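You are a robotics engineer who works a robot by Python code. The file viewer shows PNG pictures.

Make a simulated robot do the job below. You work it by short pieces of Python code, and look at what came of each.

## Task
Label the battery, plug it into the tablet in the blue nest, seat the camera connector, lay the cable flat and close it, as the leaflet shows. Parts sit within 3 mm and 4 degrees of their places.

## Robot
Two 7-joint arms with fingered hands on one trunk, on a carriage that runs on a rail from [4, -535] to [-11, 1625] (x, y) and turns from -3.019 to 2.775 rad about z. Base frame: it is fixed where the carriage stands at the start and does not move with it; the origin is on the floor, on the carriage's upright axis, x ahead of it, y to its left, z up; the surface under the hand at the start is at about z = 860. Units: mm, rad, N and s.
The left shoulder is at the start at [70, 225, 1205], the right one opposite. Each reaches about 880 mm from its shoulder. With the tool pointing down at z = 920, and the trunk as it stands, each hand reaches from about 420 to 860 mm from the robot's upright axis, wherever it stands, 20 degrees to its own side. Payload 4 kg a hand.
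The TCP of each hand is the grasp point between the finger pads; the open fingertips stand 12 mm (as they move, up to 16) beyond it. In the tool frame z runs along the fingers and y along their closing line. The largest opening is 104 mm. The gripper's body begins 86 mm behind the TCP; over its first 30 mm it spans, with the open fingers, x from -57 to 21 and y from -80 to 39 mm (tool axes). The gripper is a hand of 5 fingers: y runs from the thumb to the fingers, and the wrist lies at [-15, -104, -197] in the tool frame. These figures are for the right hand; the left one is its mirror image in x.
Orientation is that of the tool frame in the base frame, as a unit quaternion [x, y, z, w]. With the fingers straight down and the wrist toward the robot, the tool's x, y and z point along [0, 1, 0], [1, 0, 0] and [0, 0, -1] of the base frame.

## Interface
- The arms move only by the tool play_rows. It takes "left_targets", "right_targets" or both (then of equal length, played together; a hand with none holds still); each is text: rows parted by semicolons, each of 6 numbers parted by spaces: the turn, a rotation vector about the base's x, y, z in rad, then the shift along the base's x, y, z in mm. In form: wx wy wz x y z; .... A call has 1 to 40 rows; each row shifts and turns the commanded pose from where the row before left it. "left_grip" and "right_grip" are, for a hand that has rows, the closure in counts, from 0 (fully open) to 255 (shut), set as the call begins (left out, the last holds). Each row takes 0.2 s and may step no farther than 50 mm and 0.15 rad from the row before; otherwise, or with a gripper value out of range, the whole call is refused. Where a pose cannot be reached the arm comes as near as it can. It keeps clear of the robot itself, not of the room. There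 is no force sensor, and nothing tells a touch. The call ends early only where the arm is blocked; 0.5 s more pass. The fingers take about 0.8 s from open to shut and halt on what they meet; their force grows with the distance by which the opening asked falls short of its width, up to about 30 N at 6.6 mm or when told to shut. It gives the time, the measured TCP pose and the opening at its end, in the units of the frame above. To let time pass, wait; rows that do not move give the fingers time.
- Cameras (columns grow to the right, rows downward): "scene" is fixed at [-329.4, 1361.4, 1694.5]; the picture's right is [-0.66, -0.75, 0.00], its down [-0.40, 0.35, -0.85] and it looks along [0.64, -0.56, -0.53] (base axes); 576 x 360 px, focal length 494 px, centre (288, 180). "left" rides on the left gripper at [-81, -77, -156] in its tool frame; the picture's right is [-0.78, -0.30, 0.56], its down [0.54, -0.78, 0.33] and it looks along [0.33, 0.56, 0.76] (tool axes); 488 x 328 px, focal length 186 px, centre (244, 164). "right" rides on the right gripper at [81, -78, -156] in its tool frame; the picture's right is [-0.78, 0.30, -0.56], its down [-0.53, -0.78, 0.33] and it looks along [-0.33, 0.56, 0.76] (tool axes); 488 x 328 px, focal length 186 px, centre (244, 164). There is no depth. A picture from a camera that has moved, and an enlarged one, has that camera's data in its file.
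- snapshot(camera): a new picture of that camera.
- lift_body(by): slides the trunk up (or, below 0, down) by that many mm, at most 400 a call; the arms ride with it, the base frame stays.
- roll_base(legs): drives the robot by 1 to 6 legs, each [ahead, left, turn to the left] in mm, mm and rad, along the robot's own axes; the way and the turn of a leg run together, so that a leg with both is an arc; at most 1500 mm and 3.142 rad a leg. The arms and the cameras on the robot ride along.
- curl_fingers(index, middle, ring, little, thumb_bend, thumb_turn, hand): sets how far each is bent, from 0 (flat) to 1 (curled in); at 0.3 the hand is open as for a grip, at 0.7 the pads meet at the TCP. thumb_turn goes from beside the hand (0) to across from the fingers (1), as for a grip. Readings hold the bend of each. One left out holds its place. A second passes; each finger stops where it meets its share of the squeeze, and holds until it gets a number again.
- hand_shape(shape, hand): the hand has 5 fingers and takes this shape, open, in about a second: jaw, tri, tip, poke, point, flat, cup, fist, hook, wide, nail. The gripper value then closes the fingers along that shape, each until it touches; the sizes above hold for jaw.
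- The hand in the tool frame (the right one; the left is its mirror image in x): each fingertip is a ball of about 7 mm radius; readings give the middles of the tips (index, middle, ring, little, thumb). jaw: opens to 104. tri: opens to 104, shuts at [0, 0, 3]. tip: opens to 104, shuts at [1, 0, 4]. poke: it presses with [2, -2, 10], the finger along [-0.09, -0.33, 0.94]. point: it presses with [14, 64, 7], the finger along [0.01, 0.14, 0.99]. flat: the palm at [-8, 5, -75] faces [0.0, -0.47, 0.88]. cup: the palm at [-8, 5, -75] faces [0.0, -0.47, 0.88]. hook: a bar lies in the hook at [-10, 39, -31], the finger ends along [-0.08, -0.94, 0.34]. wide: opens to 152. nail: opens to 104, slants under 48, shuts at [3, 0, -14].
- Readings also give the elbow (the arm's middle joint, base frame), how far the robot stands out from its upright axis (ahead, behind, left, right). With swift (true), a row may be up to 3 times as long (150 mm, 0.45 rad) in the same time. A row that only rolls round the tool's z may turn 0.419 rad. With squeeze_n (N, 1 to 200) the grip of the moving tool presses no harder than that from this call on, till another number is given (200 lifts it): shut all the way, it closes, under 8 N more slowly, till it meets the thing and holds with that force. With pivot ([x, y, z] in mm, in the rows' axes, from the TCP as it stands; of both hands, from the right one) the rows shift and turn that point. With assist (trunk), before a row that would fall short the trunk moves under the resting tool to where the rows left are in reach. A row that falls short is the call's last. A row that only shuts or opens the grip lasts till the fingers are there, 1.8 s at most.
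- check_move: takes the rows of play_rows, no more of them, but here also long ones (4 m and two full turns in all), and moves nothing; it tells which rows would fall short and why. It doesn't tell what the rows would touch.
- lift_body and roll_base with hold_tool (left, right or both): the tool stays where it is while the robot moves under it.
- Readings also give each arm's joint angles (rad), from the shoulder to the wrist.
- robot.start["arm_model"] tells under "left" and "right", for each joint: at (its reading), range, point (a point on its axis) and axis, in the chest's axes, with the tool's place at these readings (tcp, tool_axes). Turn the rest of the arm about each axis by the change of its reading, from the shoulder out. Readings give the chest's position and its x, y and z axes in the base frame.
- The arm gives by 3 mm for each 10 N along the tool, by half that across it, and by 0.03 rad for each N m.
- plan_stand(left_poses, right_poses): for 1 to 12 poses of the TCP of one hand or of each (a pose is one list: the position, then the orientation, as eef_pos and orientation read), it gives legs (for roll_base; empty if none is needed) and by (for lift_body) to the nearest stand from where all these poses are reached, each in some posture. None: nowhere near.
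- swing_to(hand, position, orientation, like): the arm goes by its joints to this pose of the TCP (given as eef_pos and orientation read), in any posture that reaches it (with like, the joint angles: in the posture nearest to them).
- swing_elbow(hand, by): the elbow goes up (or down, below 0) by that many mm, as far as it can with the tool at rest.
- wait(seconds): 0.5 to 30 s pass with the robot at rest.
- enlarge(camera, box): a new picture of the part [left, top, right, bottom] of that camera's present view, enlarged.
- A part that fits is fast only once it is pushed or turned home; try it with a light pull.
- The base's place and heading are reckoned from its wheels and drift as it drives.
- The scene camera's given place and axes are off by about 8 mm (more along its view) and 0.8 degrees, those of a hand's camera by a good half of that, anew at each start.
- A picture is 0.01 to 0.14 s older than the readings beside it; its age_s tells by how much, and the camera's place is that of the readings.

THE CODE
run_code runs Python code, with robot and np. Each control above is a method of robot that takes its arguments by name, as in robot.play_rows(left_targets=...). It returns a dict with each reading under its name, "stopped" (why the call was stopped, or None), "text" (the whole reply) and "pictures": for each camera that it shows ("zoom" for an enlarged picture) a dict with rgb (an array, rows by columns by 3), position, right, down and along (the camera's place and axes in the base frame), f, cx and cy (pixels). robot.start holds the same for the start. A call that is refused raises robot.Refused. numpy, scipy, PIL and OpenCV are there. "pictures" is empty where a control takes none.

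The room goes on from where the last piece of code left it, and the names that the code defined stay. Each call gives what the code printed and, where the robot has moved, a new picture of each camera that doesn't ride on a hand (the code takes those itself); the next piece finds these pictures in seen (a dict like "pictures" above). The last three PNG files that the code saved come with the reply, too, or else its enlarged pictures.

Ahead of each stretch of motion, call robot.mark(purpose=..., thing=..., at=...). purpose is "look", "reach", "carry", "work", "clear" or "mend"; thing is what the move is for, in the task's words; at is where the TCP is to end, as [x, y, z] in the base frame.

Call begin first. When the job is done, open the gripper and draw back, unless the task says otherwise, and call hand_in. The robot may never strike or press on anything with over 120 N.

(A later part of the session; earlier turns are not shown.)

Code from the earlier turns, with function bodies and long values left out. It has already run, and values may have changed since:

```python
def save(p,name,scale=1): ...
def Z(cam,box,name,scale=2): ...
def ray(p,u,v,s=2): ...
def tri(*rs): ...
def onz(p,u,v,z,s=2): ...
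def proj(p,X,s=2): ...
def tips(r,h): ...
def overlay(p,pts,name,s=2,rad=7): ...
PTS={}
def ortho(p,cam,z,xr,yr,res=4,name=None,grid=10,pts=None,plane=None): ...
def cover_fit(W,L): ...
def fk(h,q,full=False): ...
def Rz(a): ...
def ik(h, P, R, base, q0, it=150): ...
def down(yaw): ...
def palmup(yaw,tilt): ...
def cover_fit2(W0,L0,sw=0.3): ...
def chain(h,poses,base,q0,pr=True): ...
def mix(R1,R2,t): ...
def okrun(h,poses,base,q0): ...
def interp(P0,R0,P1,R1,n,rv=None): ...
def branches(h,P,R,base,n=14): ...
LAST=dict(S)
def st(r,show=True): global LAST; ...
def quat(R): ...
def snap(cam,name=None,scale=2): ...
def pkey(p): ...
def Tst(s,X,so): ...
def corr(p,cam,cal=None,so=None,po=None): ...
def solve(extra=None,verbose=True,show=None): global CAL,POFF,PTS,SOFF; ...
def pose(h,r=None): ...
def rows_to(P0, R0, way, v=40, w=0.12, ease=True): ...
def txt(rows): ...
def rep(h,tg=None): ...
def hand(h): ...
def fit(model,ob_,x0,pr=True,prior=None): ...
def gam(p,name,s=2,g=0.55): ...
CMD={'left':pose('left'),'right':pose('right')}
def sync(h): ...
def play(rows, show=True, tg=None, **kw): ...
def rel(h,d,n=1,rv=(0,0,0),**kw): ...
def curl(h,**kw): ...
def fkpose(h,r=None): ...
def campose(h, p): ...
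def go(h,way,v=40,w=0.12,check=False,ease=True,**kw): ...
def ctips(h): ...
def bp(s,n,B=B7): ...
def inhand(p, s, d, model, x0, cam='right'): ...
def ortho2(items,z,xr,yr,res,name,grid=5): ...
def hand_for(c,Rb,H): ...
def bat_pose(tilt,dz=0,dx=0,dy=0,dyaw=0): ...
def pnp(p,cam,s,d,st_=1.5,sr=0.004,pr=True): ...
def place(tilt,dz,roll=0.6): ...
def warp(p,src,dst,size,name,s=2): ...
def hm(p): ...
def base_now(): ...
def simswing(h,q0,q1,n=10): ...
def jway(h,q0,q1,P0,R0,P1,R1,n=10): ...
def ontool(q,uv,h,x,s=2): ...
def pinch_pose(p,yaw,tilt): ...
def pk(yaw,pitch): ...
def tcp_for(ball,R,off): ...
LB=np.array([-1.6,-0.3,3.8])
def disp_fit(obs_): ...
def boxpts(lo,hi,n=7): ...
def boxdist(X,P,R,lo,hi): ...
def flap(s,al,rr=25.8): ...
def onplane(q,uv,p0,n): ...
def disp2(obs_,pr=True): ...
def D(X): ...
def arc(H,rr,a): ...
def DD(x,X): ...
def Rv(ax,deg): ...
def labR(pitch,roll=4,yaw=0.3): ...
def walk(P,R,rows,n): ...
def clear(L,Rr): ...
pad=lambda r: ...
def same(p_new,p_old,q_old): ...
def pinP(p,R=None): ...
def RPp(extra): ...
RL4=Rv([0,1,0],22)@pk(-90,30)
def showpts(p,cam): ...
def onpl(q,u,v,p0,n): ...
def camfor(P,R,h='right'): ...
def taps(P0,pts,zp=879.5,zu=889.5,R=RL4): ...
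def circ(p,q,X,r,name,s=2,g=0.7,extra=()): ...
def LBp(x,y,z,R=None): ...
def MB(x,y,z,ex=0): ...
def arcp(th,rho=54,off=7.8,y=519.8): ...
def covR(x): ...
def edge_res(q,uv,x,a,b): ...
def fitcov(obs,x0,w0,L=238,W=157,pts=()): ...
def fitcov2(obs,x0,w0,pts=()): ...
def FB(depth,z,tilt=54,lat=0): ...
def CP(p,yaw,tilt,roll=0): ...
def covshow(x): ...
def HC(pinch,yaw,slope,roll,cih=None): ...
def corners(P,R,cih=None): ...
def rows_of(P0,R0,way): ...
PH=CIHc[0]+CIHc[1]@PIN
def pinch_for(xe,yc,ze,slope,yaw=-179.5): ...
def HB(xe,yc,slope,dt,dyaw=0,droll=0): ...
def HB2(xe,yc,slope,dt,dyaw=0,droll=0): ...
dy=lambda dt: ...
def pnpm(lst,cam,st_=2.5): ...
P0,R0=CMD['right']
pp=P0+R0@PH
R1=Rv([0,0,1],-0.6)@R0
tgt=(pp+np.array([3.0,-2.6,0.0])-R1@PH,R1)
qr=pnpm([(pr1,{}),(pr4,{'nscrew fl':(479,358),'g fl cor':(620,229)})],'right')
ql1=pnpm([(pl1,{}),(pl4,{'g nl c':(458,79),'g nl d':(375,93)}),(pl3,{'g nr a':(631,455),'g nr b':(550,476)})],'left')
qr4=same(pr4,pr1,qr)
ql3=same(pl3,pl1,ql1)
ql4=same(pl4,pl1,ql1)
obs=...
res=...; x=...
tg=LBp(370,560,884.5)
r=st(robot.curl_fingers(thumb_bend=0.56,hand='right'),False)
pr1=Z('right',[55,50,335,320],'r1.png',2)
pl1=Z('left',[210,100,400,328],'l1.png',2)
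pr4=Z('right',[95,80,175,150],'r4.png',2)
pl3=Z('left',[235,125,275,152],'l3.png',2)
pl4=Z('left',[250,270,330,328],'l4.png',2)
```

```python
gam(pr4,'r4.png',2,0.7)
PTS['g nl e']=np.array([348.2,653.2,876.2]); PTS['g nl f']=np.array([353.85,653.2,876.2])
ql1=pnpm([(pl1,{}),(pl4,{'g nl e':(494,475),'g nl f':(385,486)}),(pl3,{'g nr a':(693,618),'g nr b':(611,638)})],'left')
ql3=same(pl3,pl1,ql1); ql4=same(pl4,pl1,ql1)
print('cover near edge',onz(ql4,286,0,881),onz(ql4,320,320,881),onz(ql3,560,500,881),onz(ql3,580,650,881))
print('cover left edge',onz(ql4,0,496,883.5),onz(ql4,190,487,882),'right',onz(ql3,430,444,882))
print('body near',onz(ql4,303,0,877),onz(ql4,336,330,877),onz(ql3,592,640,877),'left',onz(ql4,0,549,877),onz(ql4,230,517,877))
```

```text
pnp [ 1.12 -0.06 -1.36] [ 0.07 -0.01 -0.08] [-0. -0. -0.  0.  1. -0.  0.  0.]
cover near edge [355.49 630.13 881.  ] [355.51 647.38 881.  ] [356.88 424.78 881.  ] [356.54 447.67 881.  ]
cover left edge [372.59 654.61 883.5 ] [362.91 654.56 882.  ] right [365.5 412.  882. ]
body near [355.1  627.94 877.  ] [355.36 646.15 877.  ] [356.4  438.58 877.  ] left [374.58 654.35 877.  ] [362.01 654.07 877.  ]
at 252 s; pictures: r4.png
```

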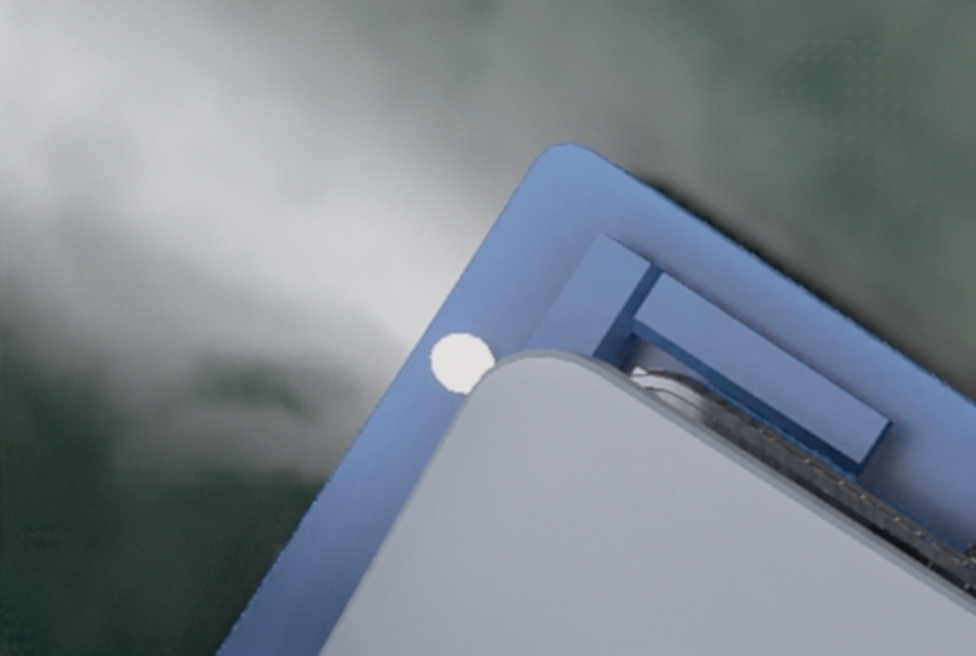

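```python
P0,R0=CMD['right']
way=[(P0+np.array(d),R0) for d in [(7,0,-2),(13,0,-4.5),(17,0,-8),(22,0,-9),(29,0,-6)]]
robot.mark(purpose='clear',thing='cover',at=[float(v) for v in way[-1][0]])
r=go('right',way,v=[3,3,3,3,4])
rep('left',CMD['left']); print(tips(r,'right'))
pr1=Z('right',[45,50,335,328],'r1.png',2)
pl1=Z('left',[210,100,400,328],'l1.png',2)
pl3=Z('left',[235,128,275,158],'l3.png',2); gam(pl3,'l3.png',2,0.7)
pl4=Z('left',[250,260,330,328],'l4.png',2); gam(pl4,'l4.png',2,0.7)
save(pr1,'r1.png',2)
```

```text
t 255.1 stopped None right [531.1 536.3 894.3] gap 23.6 q [1.555, 0.668, -1.815, 1.504, 1.653, -1.236, 0.833] chest z 1201.3
   err [ 1.42 -0.36  2.28] [-0.13  0.15 -0.06]
t 255.1 stopped None left [374.4 558.9 888.6] gap 0.4 q [1.354, 0.384, -1.948, 1.735, -0.182, 0.253, 1.768] chest z 1201.3
   err [ 1.63 -2.74  1.51] [-0.26 -0.08  0.39]
[[537.7  550.42 886.23]
 [532.47 527.05 889.36]
 [565.18 505.16 946.73]
 [568.73 493.51 949.68]
 [509.45 534.67 906.84]]
at 255 s; pictures: scene, l3.png, l4.png, r1.png
```

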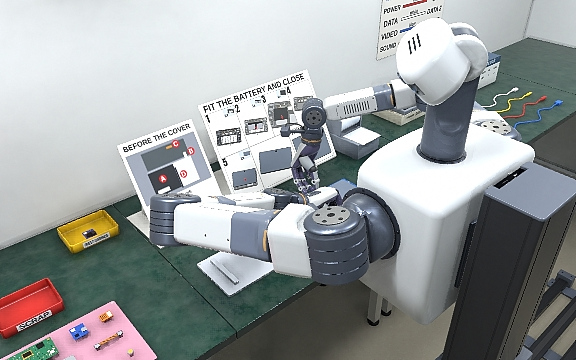

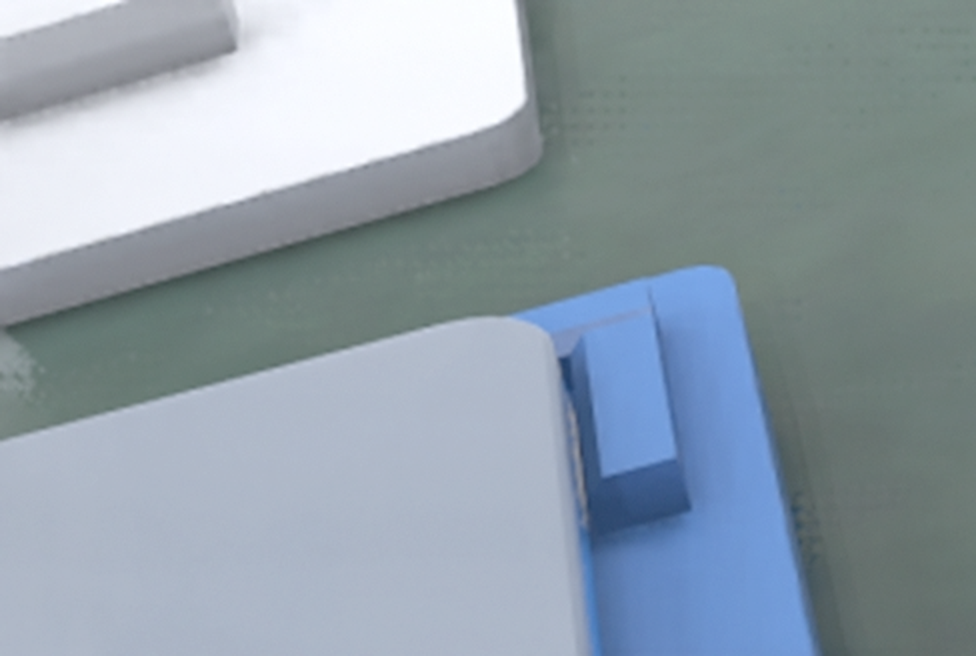

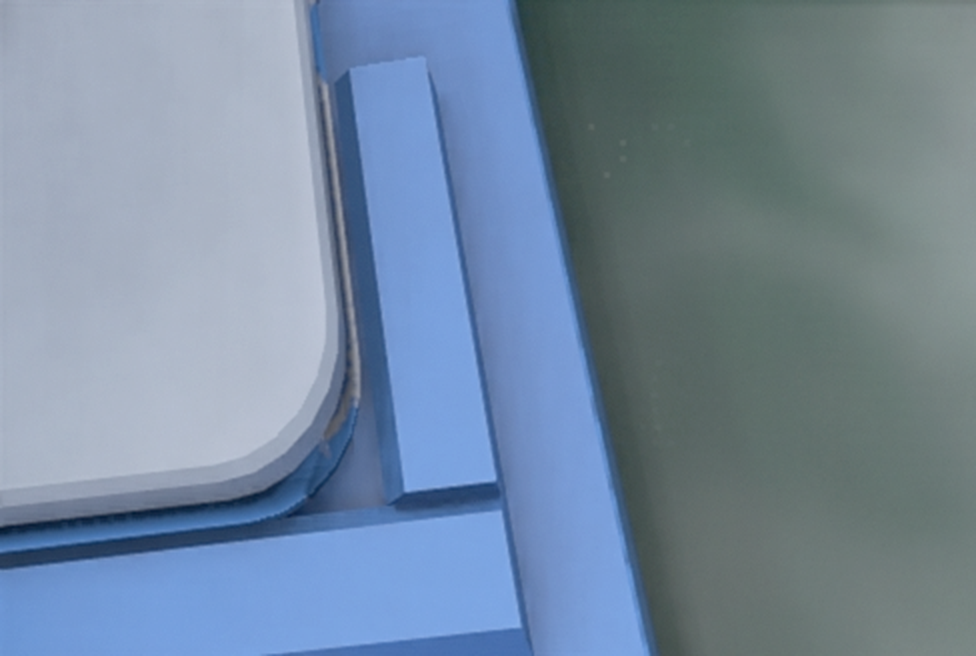

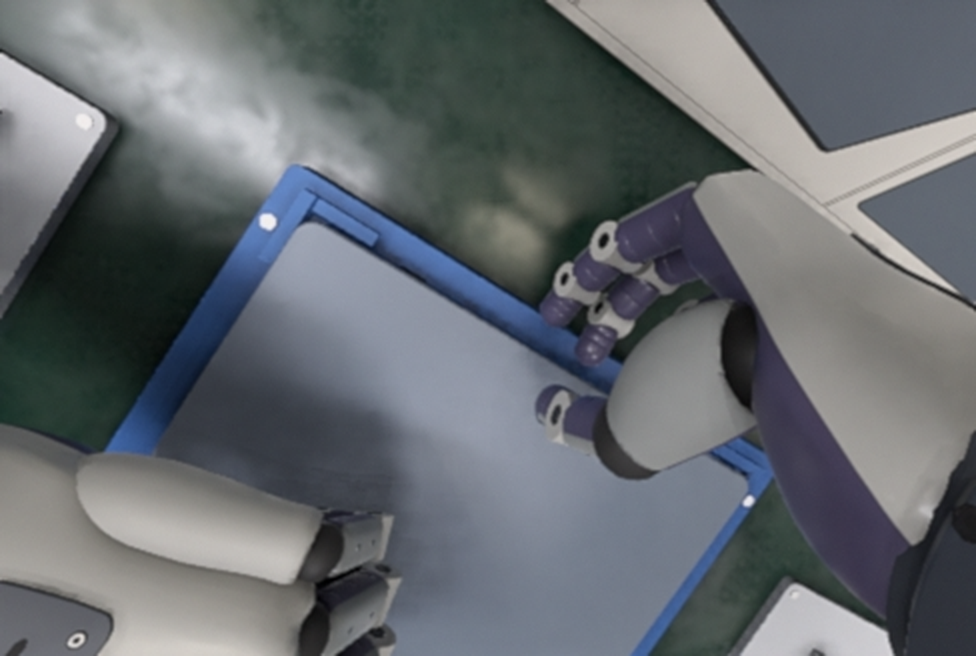

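```python
pr4=Z('right',[85,115,150,170],'r4.png',2); gam(pr4,'r4.png',2,0.6)
pr5=Z('right',[270,225,320,275],'r5.png',2); gam(pr5,'r5.png',2,0.6)
pr6=Z('right',[170,160,250,220],'r6.png',2); gam(pr6,'r6.png',2,0.6)
```

```text
at 255 s; pictures: r4.png, r5.png, r6.png
```

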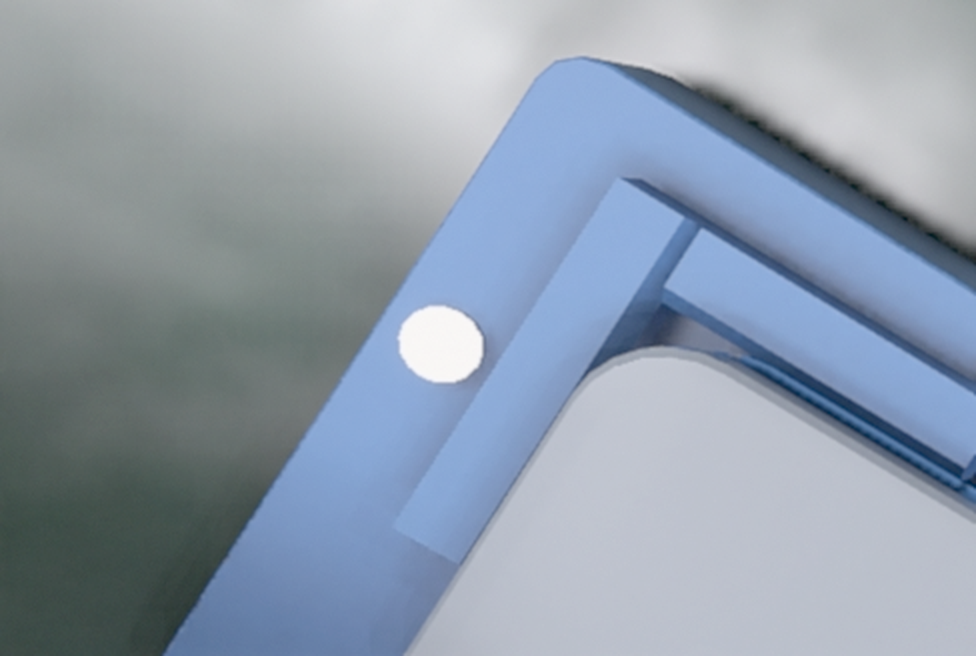

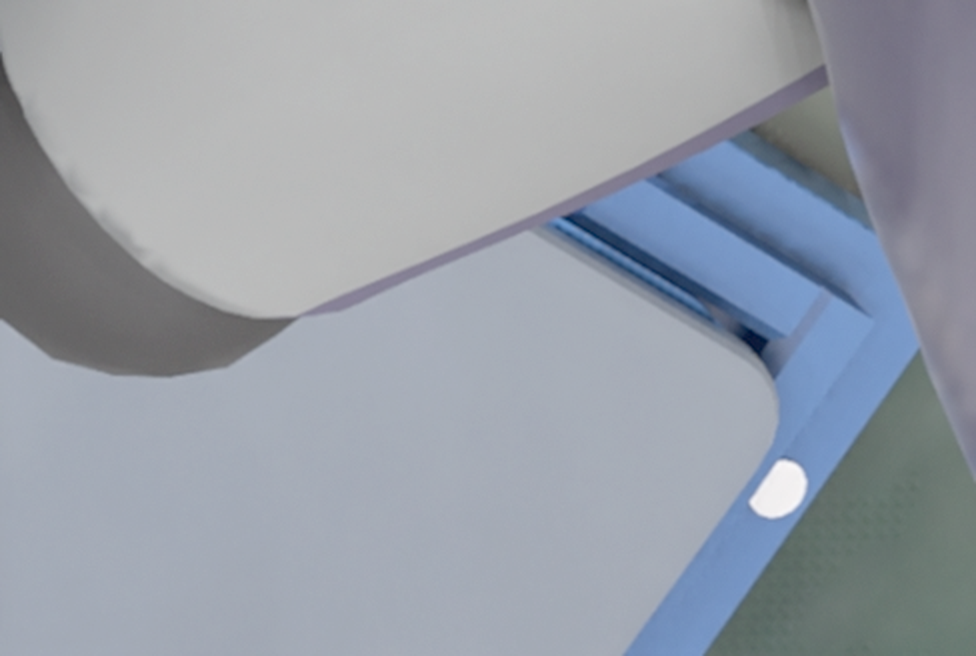

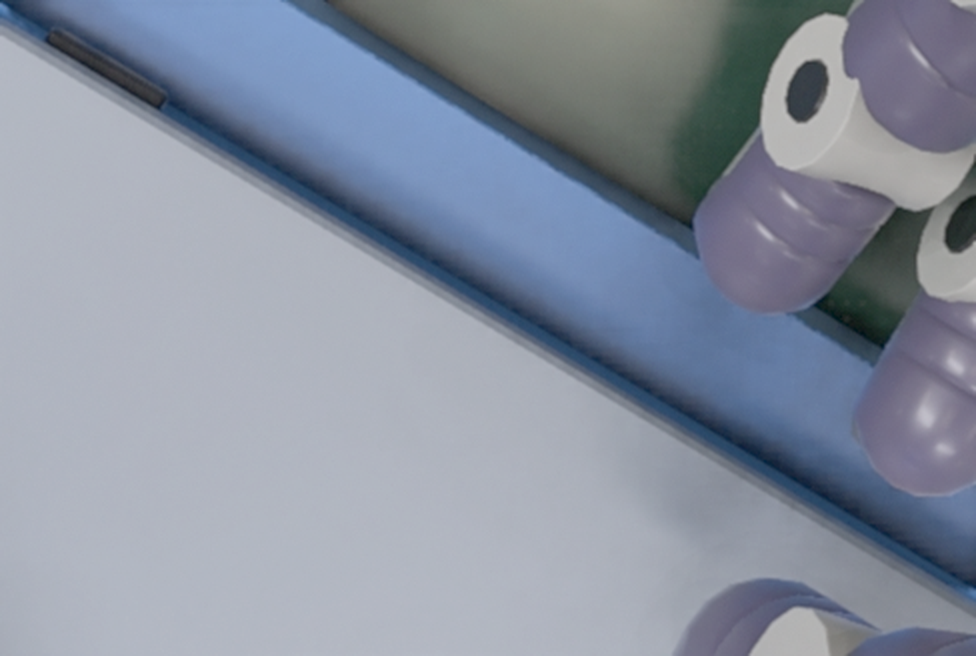

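```python
qr=pnpm([(pr1,{}),(pr4,{'nscrew fl':(441,344),'g fl cor':(620,178),'g fl out':(394,527),'g fl in':(457,564)}),(pr5,{'nscrew fr':(778,489)})],'right')
ql1=pnpm([(pl1,{}),(pl4,{'g nl e':(496,483),'g nl f':(402,494),'g nl c':(425,56),'g nl d':(350,69)}),(pl3,{'g nr a':(677,458),'g nr b':(602,478)})],'left')
qr4=same(pr4,pr1,qr); qr5=same(pr5,pr1,qr); qr6=same(pr6,pr1,qr); ql3=same(pl3,pl1,ql1); ql4=same(pl4,pl1,ql1)
obs=[(qr4,'near',(750,378)),(qr4,'near',(976,519)),(qr6,'near',(0,29)),(qr6,'near',(976,622)),(qr5,'near',(545,236)),(qr5,'near',(740,352)),(qr4,'right',(560,412)),(qr4,'right',(408,650)),(qr5,'left',(765,458)),(qr5,'left',(627,652)),
 (ql3,'left',(0,441)),(ql3,'left',(450,322)),(ql3,'far',(556,350)),(ql3,'far',(592,650)),(ql4,'far',(305,0)),(ql4,'far',(338,330)),(ql4,'right',(0,506)),(ql4,'right',(225,481))]
x,res=fitcov2(obs,np.array([436,534.5,881,-179.5,0,0,240.5,160.5,-65.5,5.]),np.r_[np.full(6,0.01),.5,.5,1,1]); print(x,res[:-10].round(1)); covshow(x)
print('body far',onz(qr4,800,382,876),onz(qr4,950,478,876),onz(qr5,600,243,876),'body near',onz(ql4,331,100,876),onz(ql4,360,380,876),onz(ql3,585,510,876),'left',onz(ql4,0,552,876),onz(ql4,270,519,876))
```

```text
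pnp [0.69 0.26 0.2 ] [-0.04 -0.03 -0.08] [ 0.  0. -1. -0.  0. -0.  1. -0. -0.  1.]
pnp [ 0.46  1.24 -0.91] [ 0.02 -0.   -0.15] [ 0. -0.  0. -0. -1. -0. -0.  2.  1. -0.  0. -0.]
[ 436.98  533.28  881.55 -179.7     0.98   -0.01  240.63  160.85  -65.5     5.  ] [ 0.3 -0.1 -0.  -0.5  0.2  0.3 -0.   0.  -0.1  0.1 -0.   0.   0.1 -0.1 -0.1  0.1  0.  -0. ]
nl [518.02 413.39 882.9 ]
nr [516.76 654.01 882.95]
fl [357.19 412.55 880.14]
fr [355.94 653.17 880.19]
nm [517.39 533.7  882.93]
tips in cover frame [[-100.9, -16.6, 3.0], [-95.6, 6.7, 6.2], [-72.9, -1.0, 24.1]]
body far [517.19 642.72 876.  ] [516.88 629.27 876.  ] [518.41 435.27 876.  ] body near [355.57 628.98 876.  ] [355.73 646.87 876.  ] [356.97 441.81 876.  ] left [379.56 653.83 876.  ] [362.19 653.68 876.  ]
at 255 s; pictures: none, as the robot has not moved
```

```python
def taps2(P0,pts,zp=880.0,zu=893.0,R=RL4,step=40):
    rows=[]; P=np.array(P0,float)
    for (x_,y_) in pts:
        T=tcp_for((x_,y_,zp),R,LB); up=zu-zp; D=np.linalg.norm(T[:2]-P[:2]); n=int(np.ceil(D/step))+1
        wts=np.ones(n); wts[0]=wts[-1]=0.5; ts=np.cumsum(wts)/wts.sum()
        seq=[np.r_[P[:2],T[2]+up]]+[np.r_[P[:2]+(T[:2]-P[:2])*t,T[2]+up+7*np.sin(np.pi*t)+(1 if t<1 else 0)] for t in ts]+[T+[0,0,7],T+[0,0,3],T,T]
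        for s in seq: rows.append(np.r_[0,0,0,s-P]); P=s
    return rows,P
Pl=CMD['left'][0]; T=tcp_for((370,560,880),RL4,LB)
r0=[np.r_[0,0,0,(T-Pl)*0.6],np.r_[0,0,0,(T-Pl)*0.4],np.zeros(6)]
rows,P=taps2(T,[(372,638)]); rl=r0+rows
P0,R0=CMD['right']
wr=[(P0+np.array([6,0,14]),R0),(P0+np.array([4,-25,75]),R0),(np.array([500,420,1050.]),Rv([0,1,0],-8)@R0)]
rr=rows_to(P0,R0,wr,[10,22,26])
print(len(rl),len(rr)); print(robot.check_move(right_targets=txt(rr),left_targets=txt(rl[:len(rr)]) if len(rl)>=len(rr) else txt(rl+[np.zeros(6)]*(len(rr)-len(rl))))['text'][:200])
for b in [(500,638,885),(502,560,895),(500,430,895),(372,430,895),(437,533,930)]: print(b,clear(LBp(*b),wr[-1]))
rows2,P2=taps2(P,[(500,638),(502,560),(500,430),(372,430)]); print(len(rows2))
print(robot.check_move(left_targets=txt((rl+rows2)[:40]))['text'][:200])
chain('left',[(str(b),*LBp(*b)) for b in [(372,638,885),(500,638,885),(500,430,885),(372,430,885)]],(701,0,1201),np.array(LAST['left_joint angles']))
```

```text
11 11
every row is in reach
left fingertips at the last pose, as now bent (base frame): [[375.0, 635.0, 881.0], [400.0, 665.0, 915.0], [417.0, 671.0, 914.0], [429.0, 676.0, 913.0], [384.0, 661.0, 916.0]]
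ri
(500, 638, 885) (215, 2, 2)
(502, 560, 895) (145, 2, 2)
(500, 430, 895) (53, 6, 2)
(372, 430, 895) (87, 6, 0)
(437, 533, 930) (110, 2, 0)
38
left hand would fall short: row 37 (row 37: the arm would meet the other arm; short by 4.0 mm and 0.0 rad; another posture of the arm reaches the last pose; with assist the robot looks for a place fro
   (372, 638, 885) [ 1.28  0.63 -1.86  1.85 -0.47  0.38  1.93] err 0.0 m 0.67 [ 342. 1111. 1113.]
   (500, 638, 885) [ 1.19  0.47 -1.6   1.34 -0.55  0.77  1.97] err 0.0 m 0.87 [ 360. 1061. 1083.]
   (500, 430, 885) [ 1.19 -0.1  -1.61  0.87 -0.59  0.69  2.05] err 0.0 m 0.31 [ 382.  873. 1074.]
   (372, 430, 885) [ 1.35  0.02 -1.95  1.46 -0.11  0.19  1.82] err 0.0 m 0.42 [ 400.  913. 1119.]
at 255 s; pictures: scene
```

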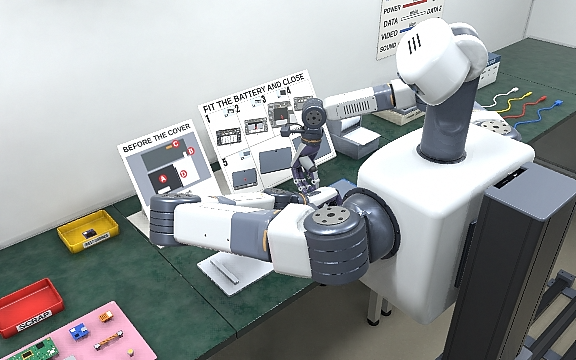

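```python
wr=[(P0+np.array([6,0,14]),R0),(P0+np.array([4,-25,75]),R0),(np.array([500,405,1062.]),Rv([0,1,0],-8)@R0)]
rr=rows_to(P0,R0,wr,[10,22,30])
robot.mark(purpose='work',thing='cover',at=[float(v) for v in P])
r=play({'left':rl,'right':rr})
print(tips(r,'left')[0])
pr=robot.snapshot(camera='right')['pictures']['right']; gam(pr,'r_full.png',2,0.9)
pl4=Z('left',[225,170,315,230],'l4.png',2); gam(pl4,'l4.png',2,0.7)
```

```text
t 258.4 stopped None left [375.6 637.1 887.7] gap 0.4 q [1.333, 0.599, -1.939, 1.81, -0.25, 0.38, 1.738] chest z 1204.8
   err [ 0.83 -2.54  5.11] [-0.39  0.04 -0.1 ]
t 258.4 stopped None right [ 501.9  405.5 1064.6] gap 23.6 q [1.836, 1.065, -1.686, 1.717, 1.714, -1.489, 0.66] chest z 1204.8
   err [1.9 0.5 2.6] [-0.03  0.03 -0.05]
[373.3  634.83 886.57]
at 258 s; pictures: scene, r_full.png, l4.png
```

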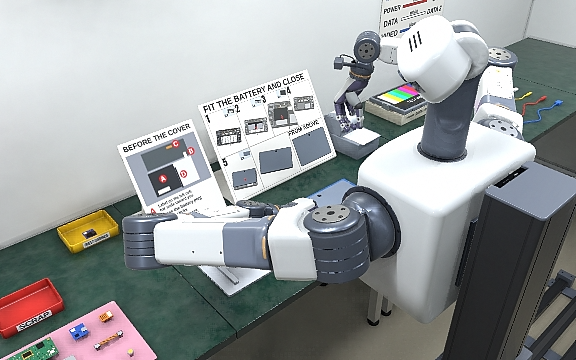

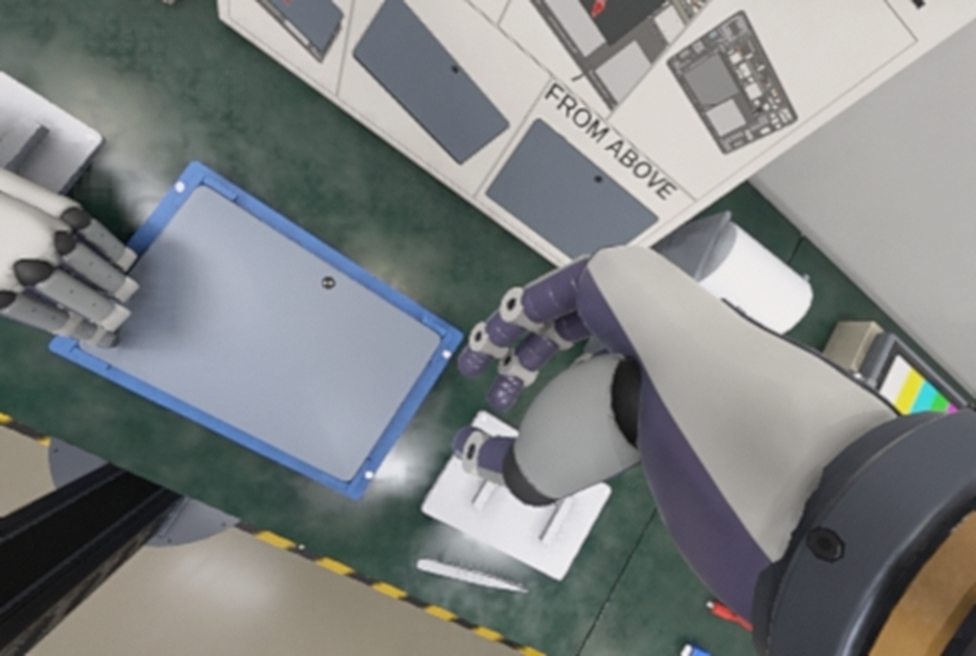

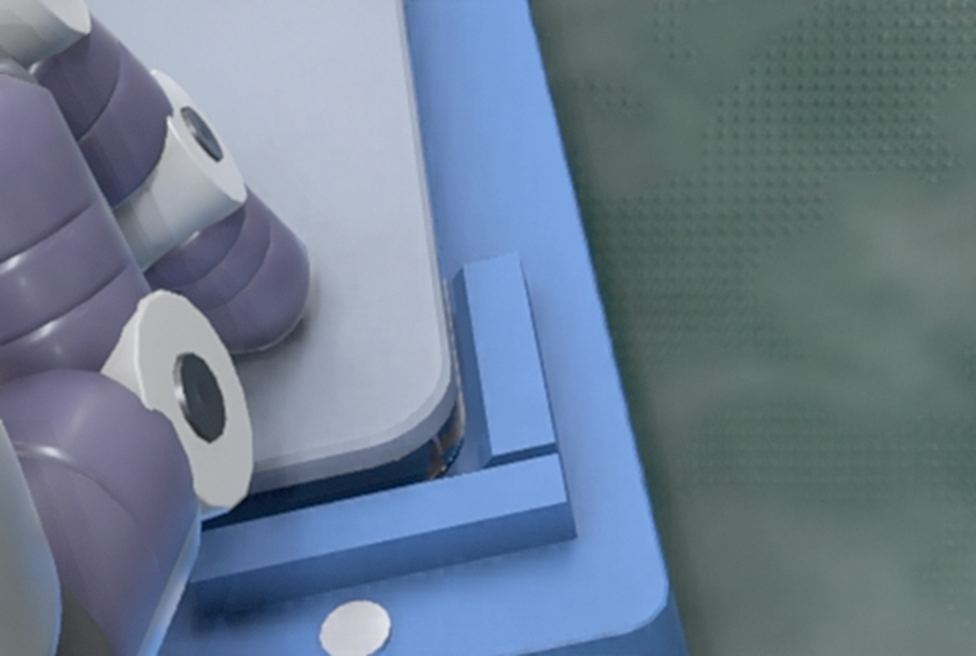

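```python
rows,P=taps2(CMD['left'][0],[(501,640)])
robot.mark(purpose='work',thing='cover',at=[float(v) for v in P])
r=play({'left':rows})
print(tips(r,'left')[0])
pl4=Z('left',[225,130,488,290],'l4.png',2); gam(pl4,'l4.png',2,0.7)
pl5=Z('left',[245,195,345,235],'l5.png',2); gam(pl5,'l5.png',2,0.6)
pr4=Z('right',[15,70,240,260],'r4.png',2)
```

```text
t 260.8 stopped None left [504.7 639.3 888.6] gap 0.4 q [1.339, 0.421, -1.866, 1.285, -0.183, 0.747, 1.733] chest z 1204.8
   err [ 0.93 -2.34  6.01] [-0.52  0.12 -0.22]
[502.39 637.03 887.48]
at 261 s; pictures: scene, l4.png, l5.png, r4.png
```

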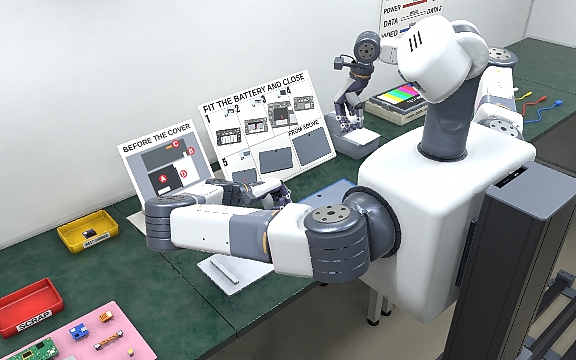

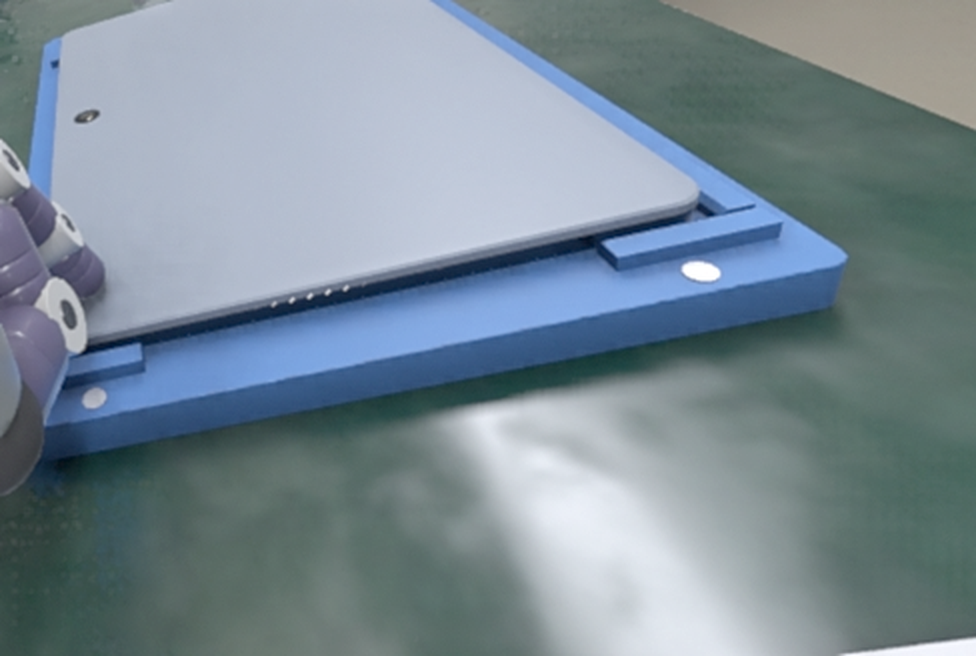

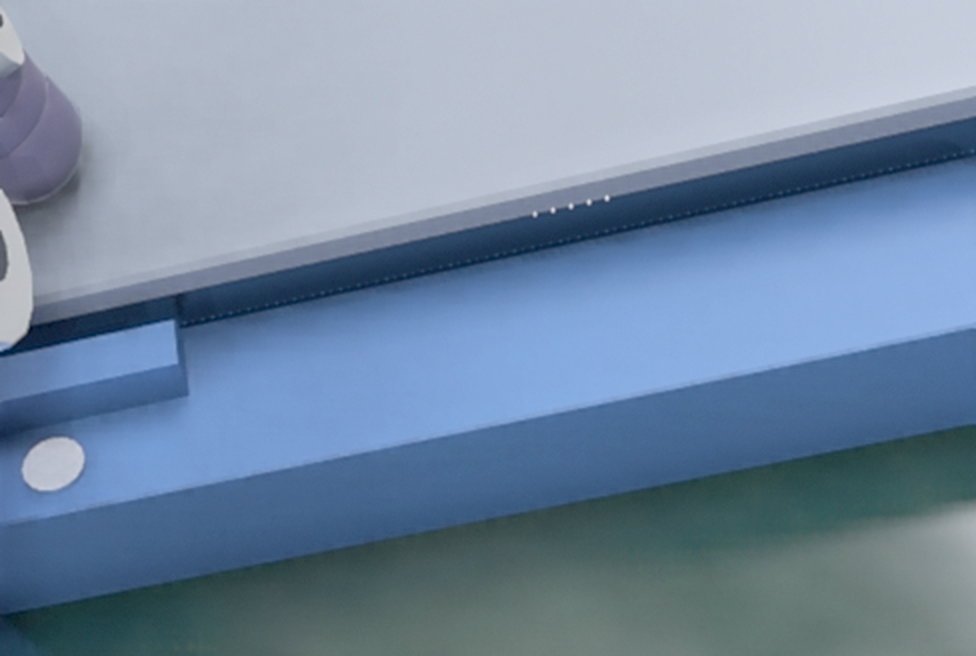

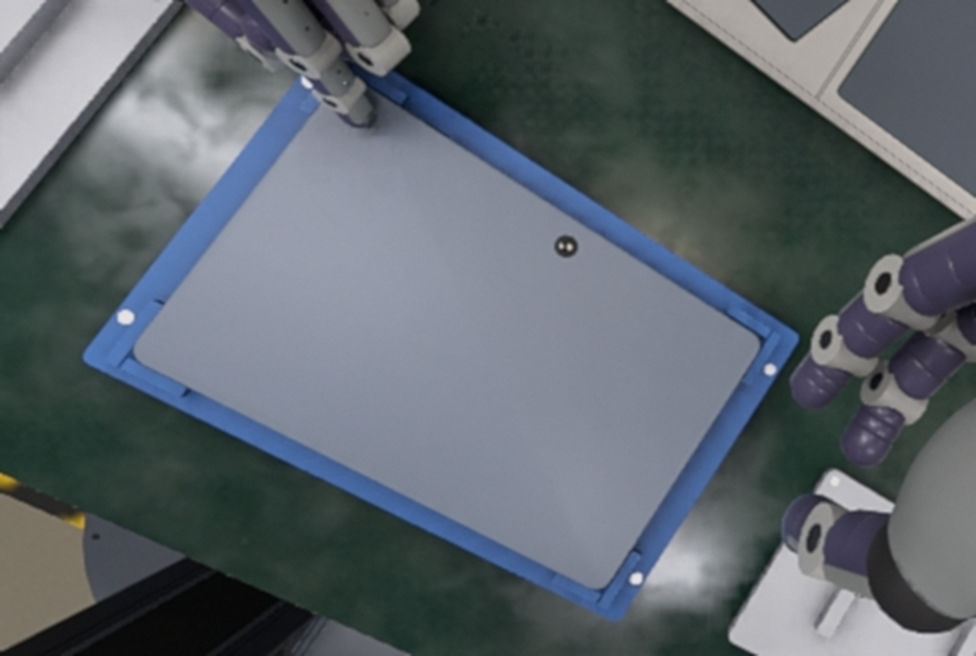

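```python
rows,P=taps2(CMD['left'][0],[(502,548),(501,430),(373,430)])
print(len(rows),robot.check_move(left_targets=txt(rows))['text'][:150])
robot.mark(purpose='work',thing='cover',at=[float(v) for v in P])
r=play({'left':rows})
print(tips(r,'left')[0])
pl=robot.snapshot(camera='left')['pictures']['left']; gam(pl,'l_full.png',2,0.9)
pl5=Z('left',[240,150,330,260],'l5.png',2); gam(pl5,'l5.png',2,0.6)
pr4=Z('right',[15,70,240,260],'r4.png',2)
```

```text
28 every row is in reach
left fingertips at the last pose, as now bent (base frame): [[375.0, 427.0, 881.0], [401.0, 457.0, 915.0], [418.0, 463.0, 914.0]
t 266.7 stopped None left [378.8 428.7 889. ] gap 0.4 q [1.246, 0.037, -1.824, 1.417, -0.588, 0.251, 2.194] chest z 1204.6
   err [ 3.03 -2.94  6.41] [-0.58 -0.05  0.08]
[375.95 426.91 887.29]
at 267 s; pictures: scene, l_full.png, l5.png, r4.png
```

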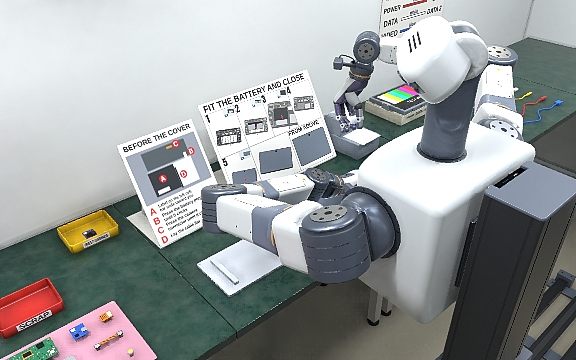

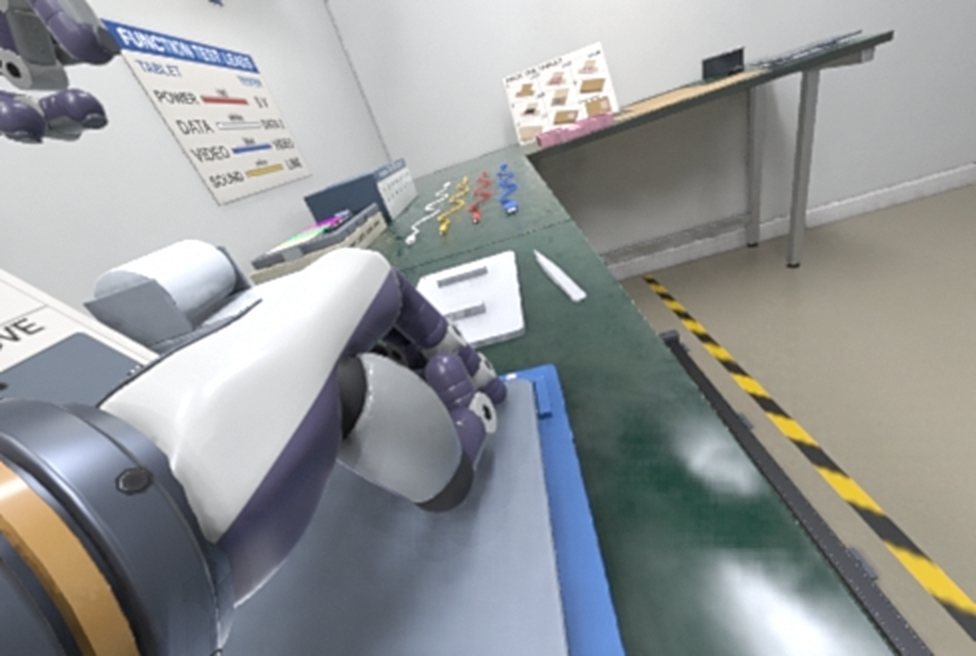

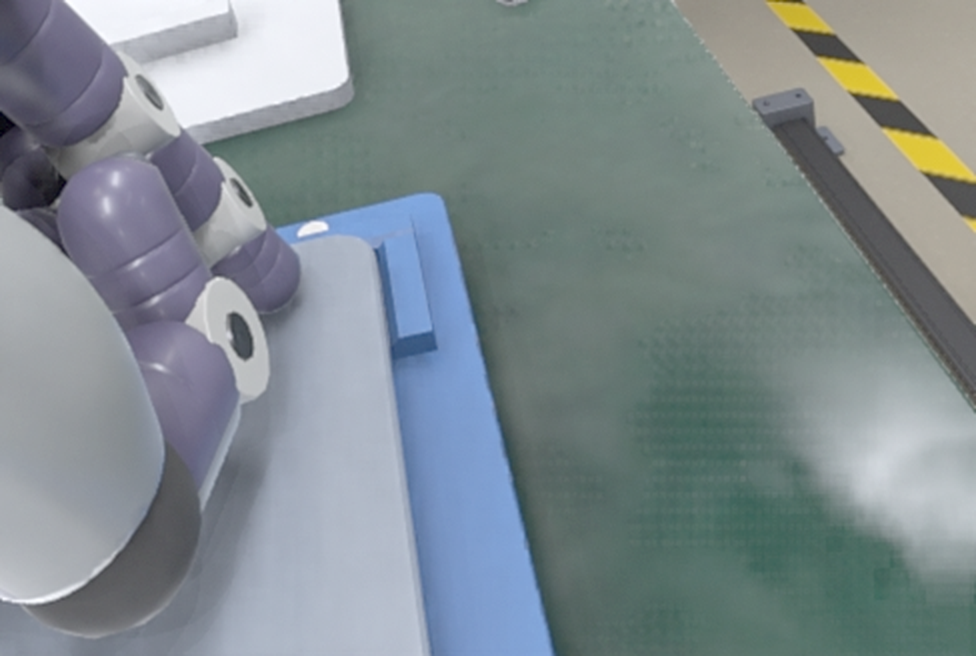

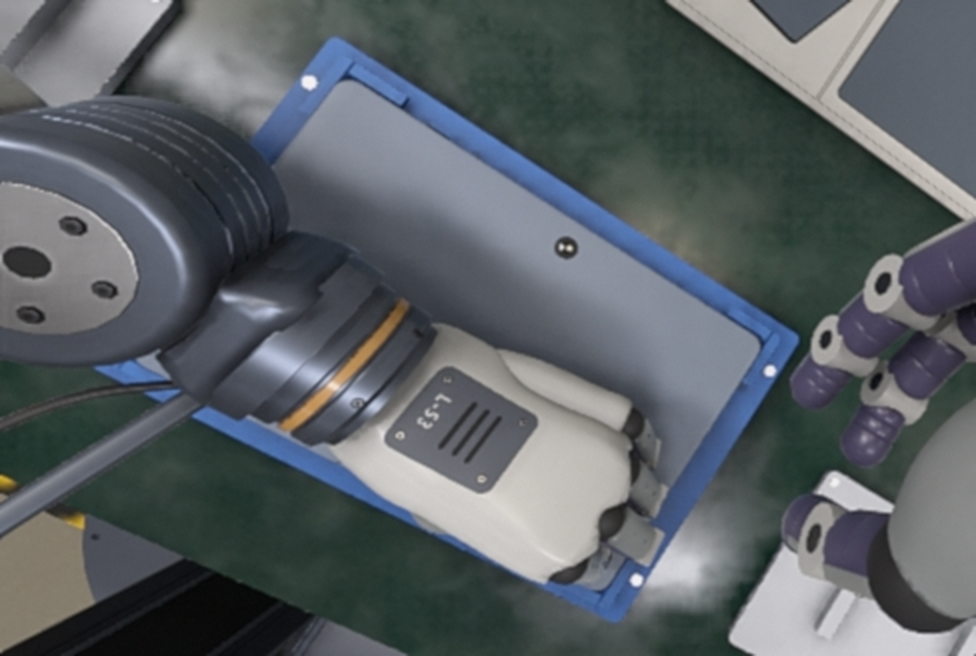

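```python
rows,P=taps2(CMD['left'][0],[(437,534)],zp=879.0)
rows+=[np.array([0,0,0,0,0.5,5.0]),np.array([0,0,0,0,3,0]),np.array([0,0,0,0,3,0]),np.array([0,0,0,0,2.5,0]),np.zeros(6)]
robot.mark(purpose='work',thing='cover',at=[float(v) for v in P+np.array([0,9,5])])
r=play({'left':rows})
print(tips(r,'left')[0])
pr4=Z('right',[15,70,240,260],'r4.png',2)
pa=Z('right',[70,75,110,105],'r5.png',2); gam(pa,'r5.png',2,0.6)
pb=Z('right',[195,150,235,190],'r6.png',2); gam(pb,'r6.png',2,0.6)
```

```text
t 270.0 stopped None left [440.4 541.3 887.9] gap 0.4 q [1.215, 0.309, -1.71, 1.449, -0.572, 0.499, 2.072] chest z 1201.8
   err [ 0.63 -3.34  1.31] [-0.36 -0.04  0.04]
[437.44 539.43 885.65]
at 270 s; pictures: scene, r4.png, r5.png, r6.png
```

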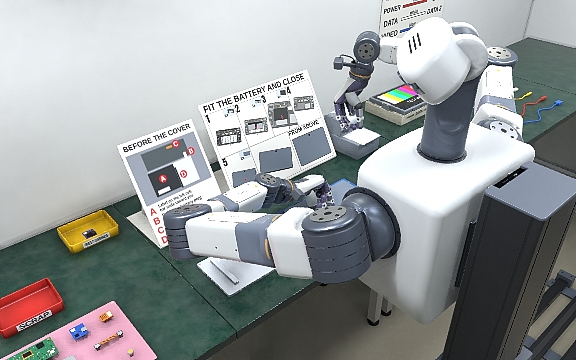

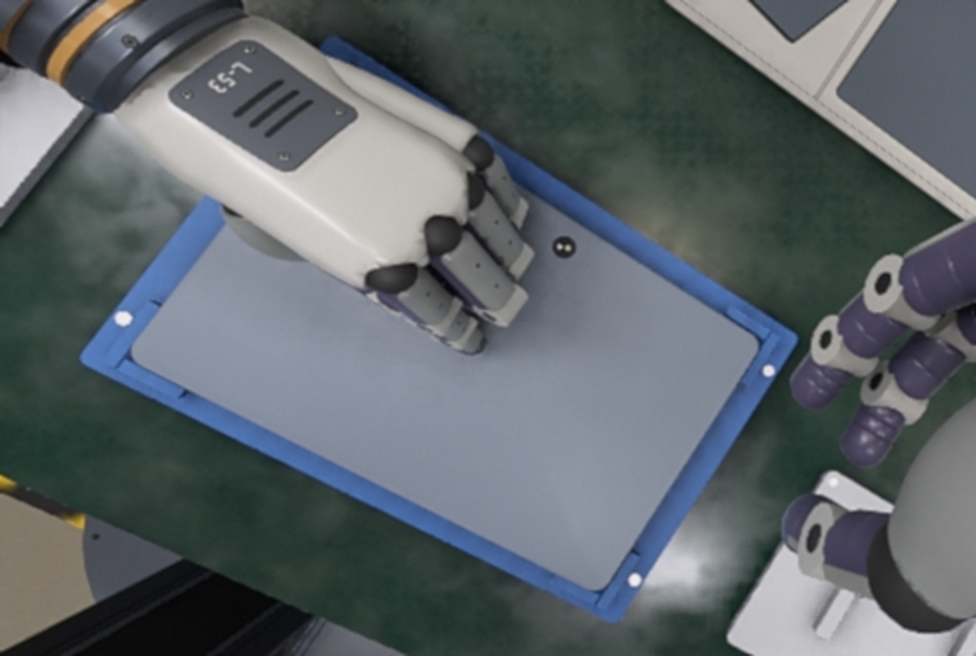

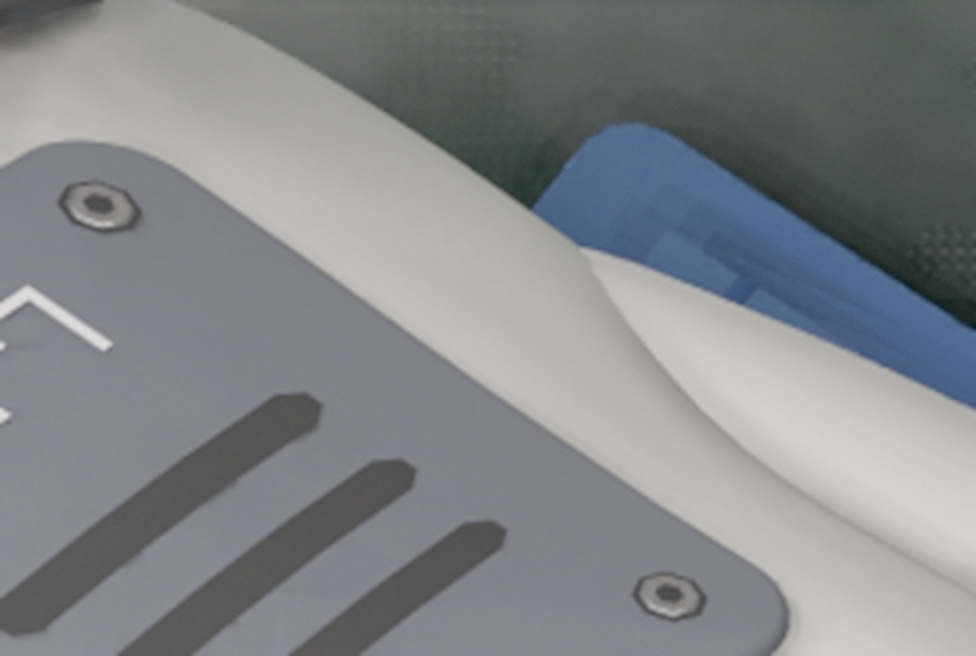

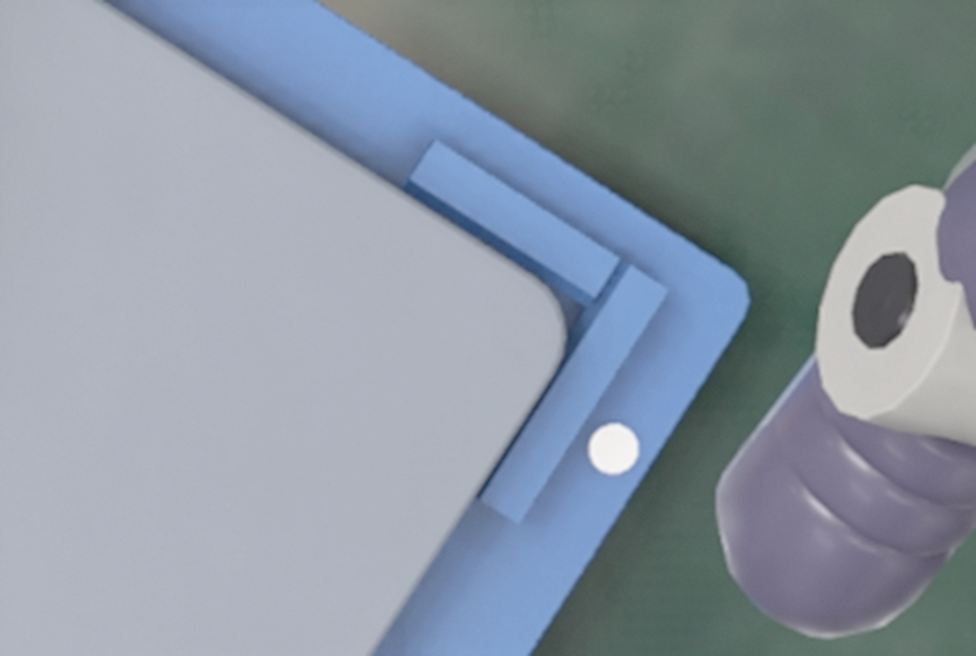

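```python
PLe=np.array([455,735,1005.]); RLe=Rv([0,0,1],6)@RL4
P0,R0=CMD['left']
rl=rows_to(P0,R0,[(P0+np.array([0,2,16]),R0),(P0+np.array([5,60,75]),R0),(PLe,RLe)],[10,28,36])
Pr,Rr=CMD['right']
rr=rows_to(Pr,Rr,[(Pr+np.array([-20,-15,20]),Rr)],6)
robot.mark(purpose='clear',thing='cover',at=[float(v) for v in PLe])
r=play({'left':rl,'right':rr},right_grip=0)
print(r['left_finger_gap'],r['right_finger_gap'])
pl=robot.snapshot(camera='left')['pictures']['left']; gam(pl,'l_full.png',2,0.9)
pl5=Z('left',[245,140,365,250],'l5.png',2); gam(pl5,'l5.png',2,0.7)
pr4=Z('right',[10,50,235,240],'r4.png',2)
```

```text
t 273.2 stopped None left [ 458.5  731.9 1004.3] gap 0.4 q [1.445, 0.866, -1.689, 1.808, -0.494, 0.66, 2.155] chest z 1201.8
   err [ 3.5 -3.1 -0.7] [-0.15 -0.17  0.2 ]
t 273.2 stopped None right [ 483.2  389.8 1084.2] gap 103.7 q [1.916, 1.124, -1.707, 1.761, 1.751, -1.536, 0.649] chest z 1201.8
   err [ 3.2 -0.2  2.2] [-0.03  0.03 -0.05]
0.4 103.7
at 273 s; pictures: scene, l_full.png, l5.png, r4.png
```

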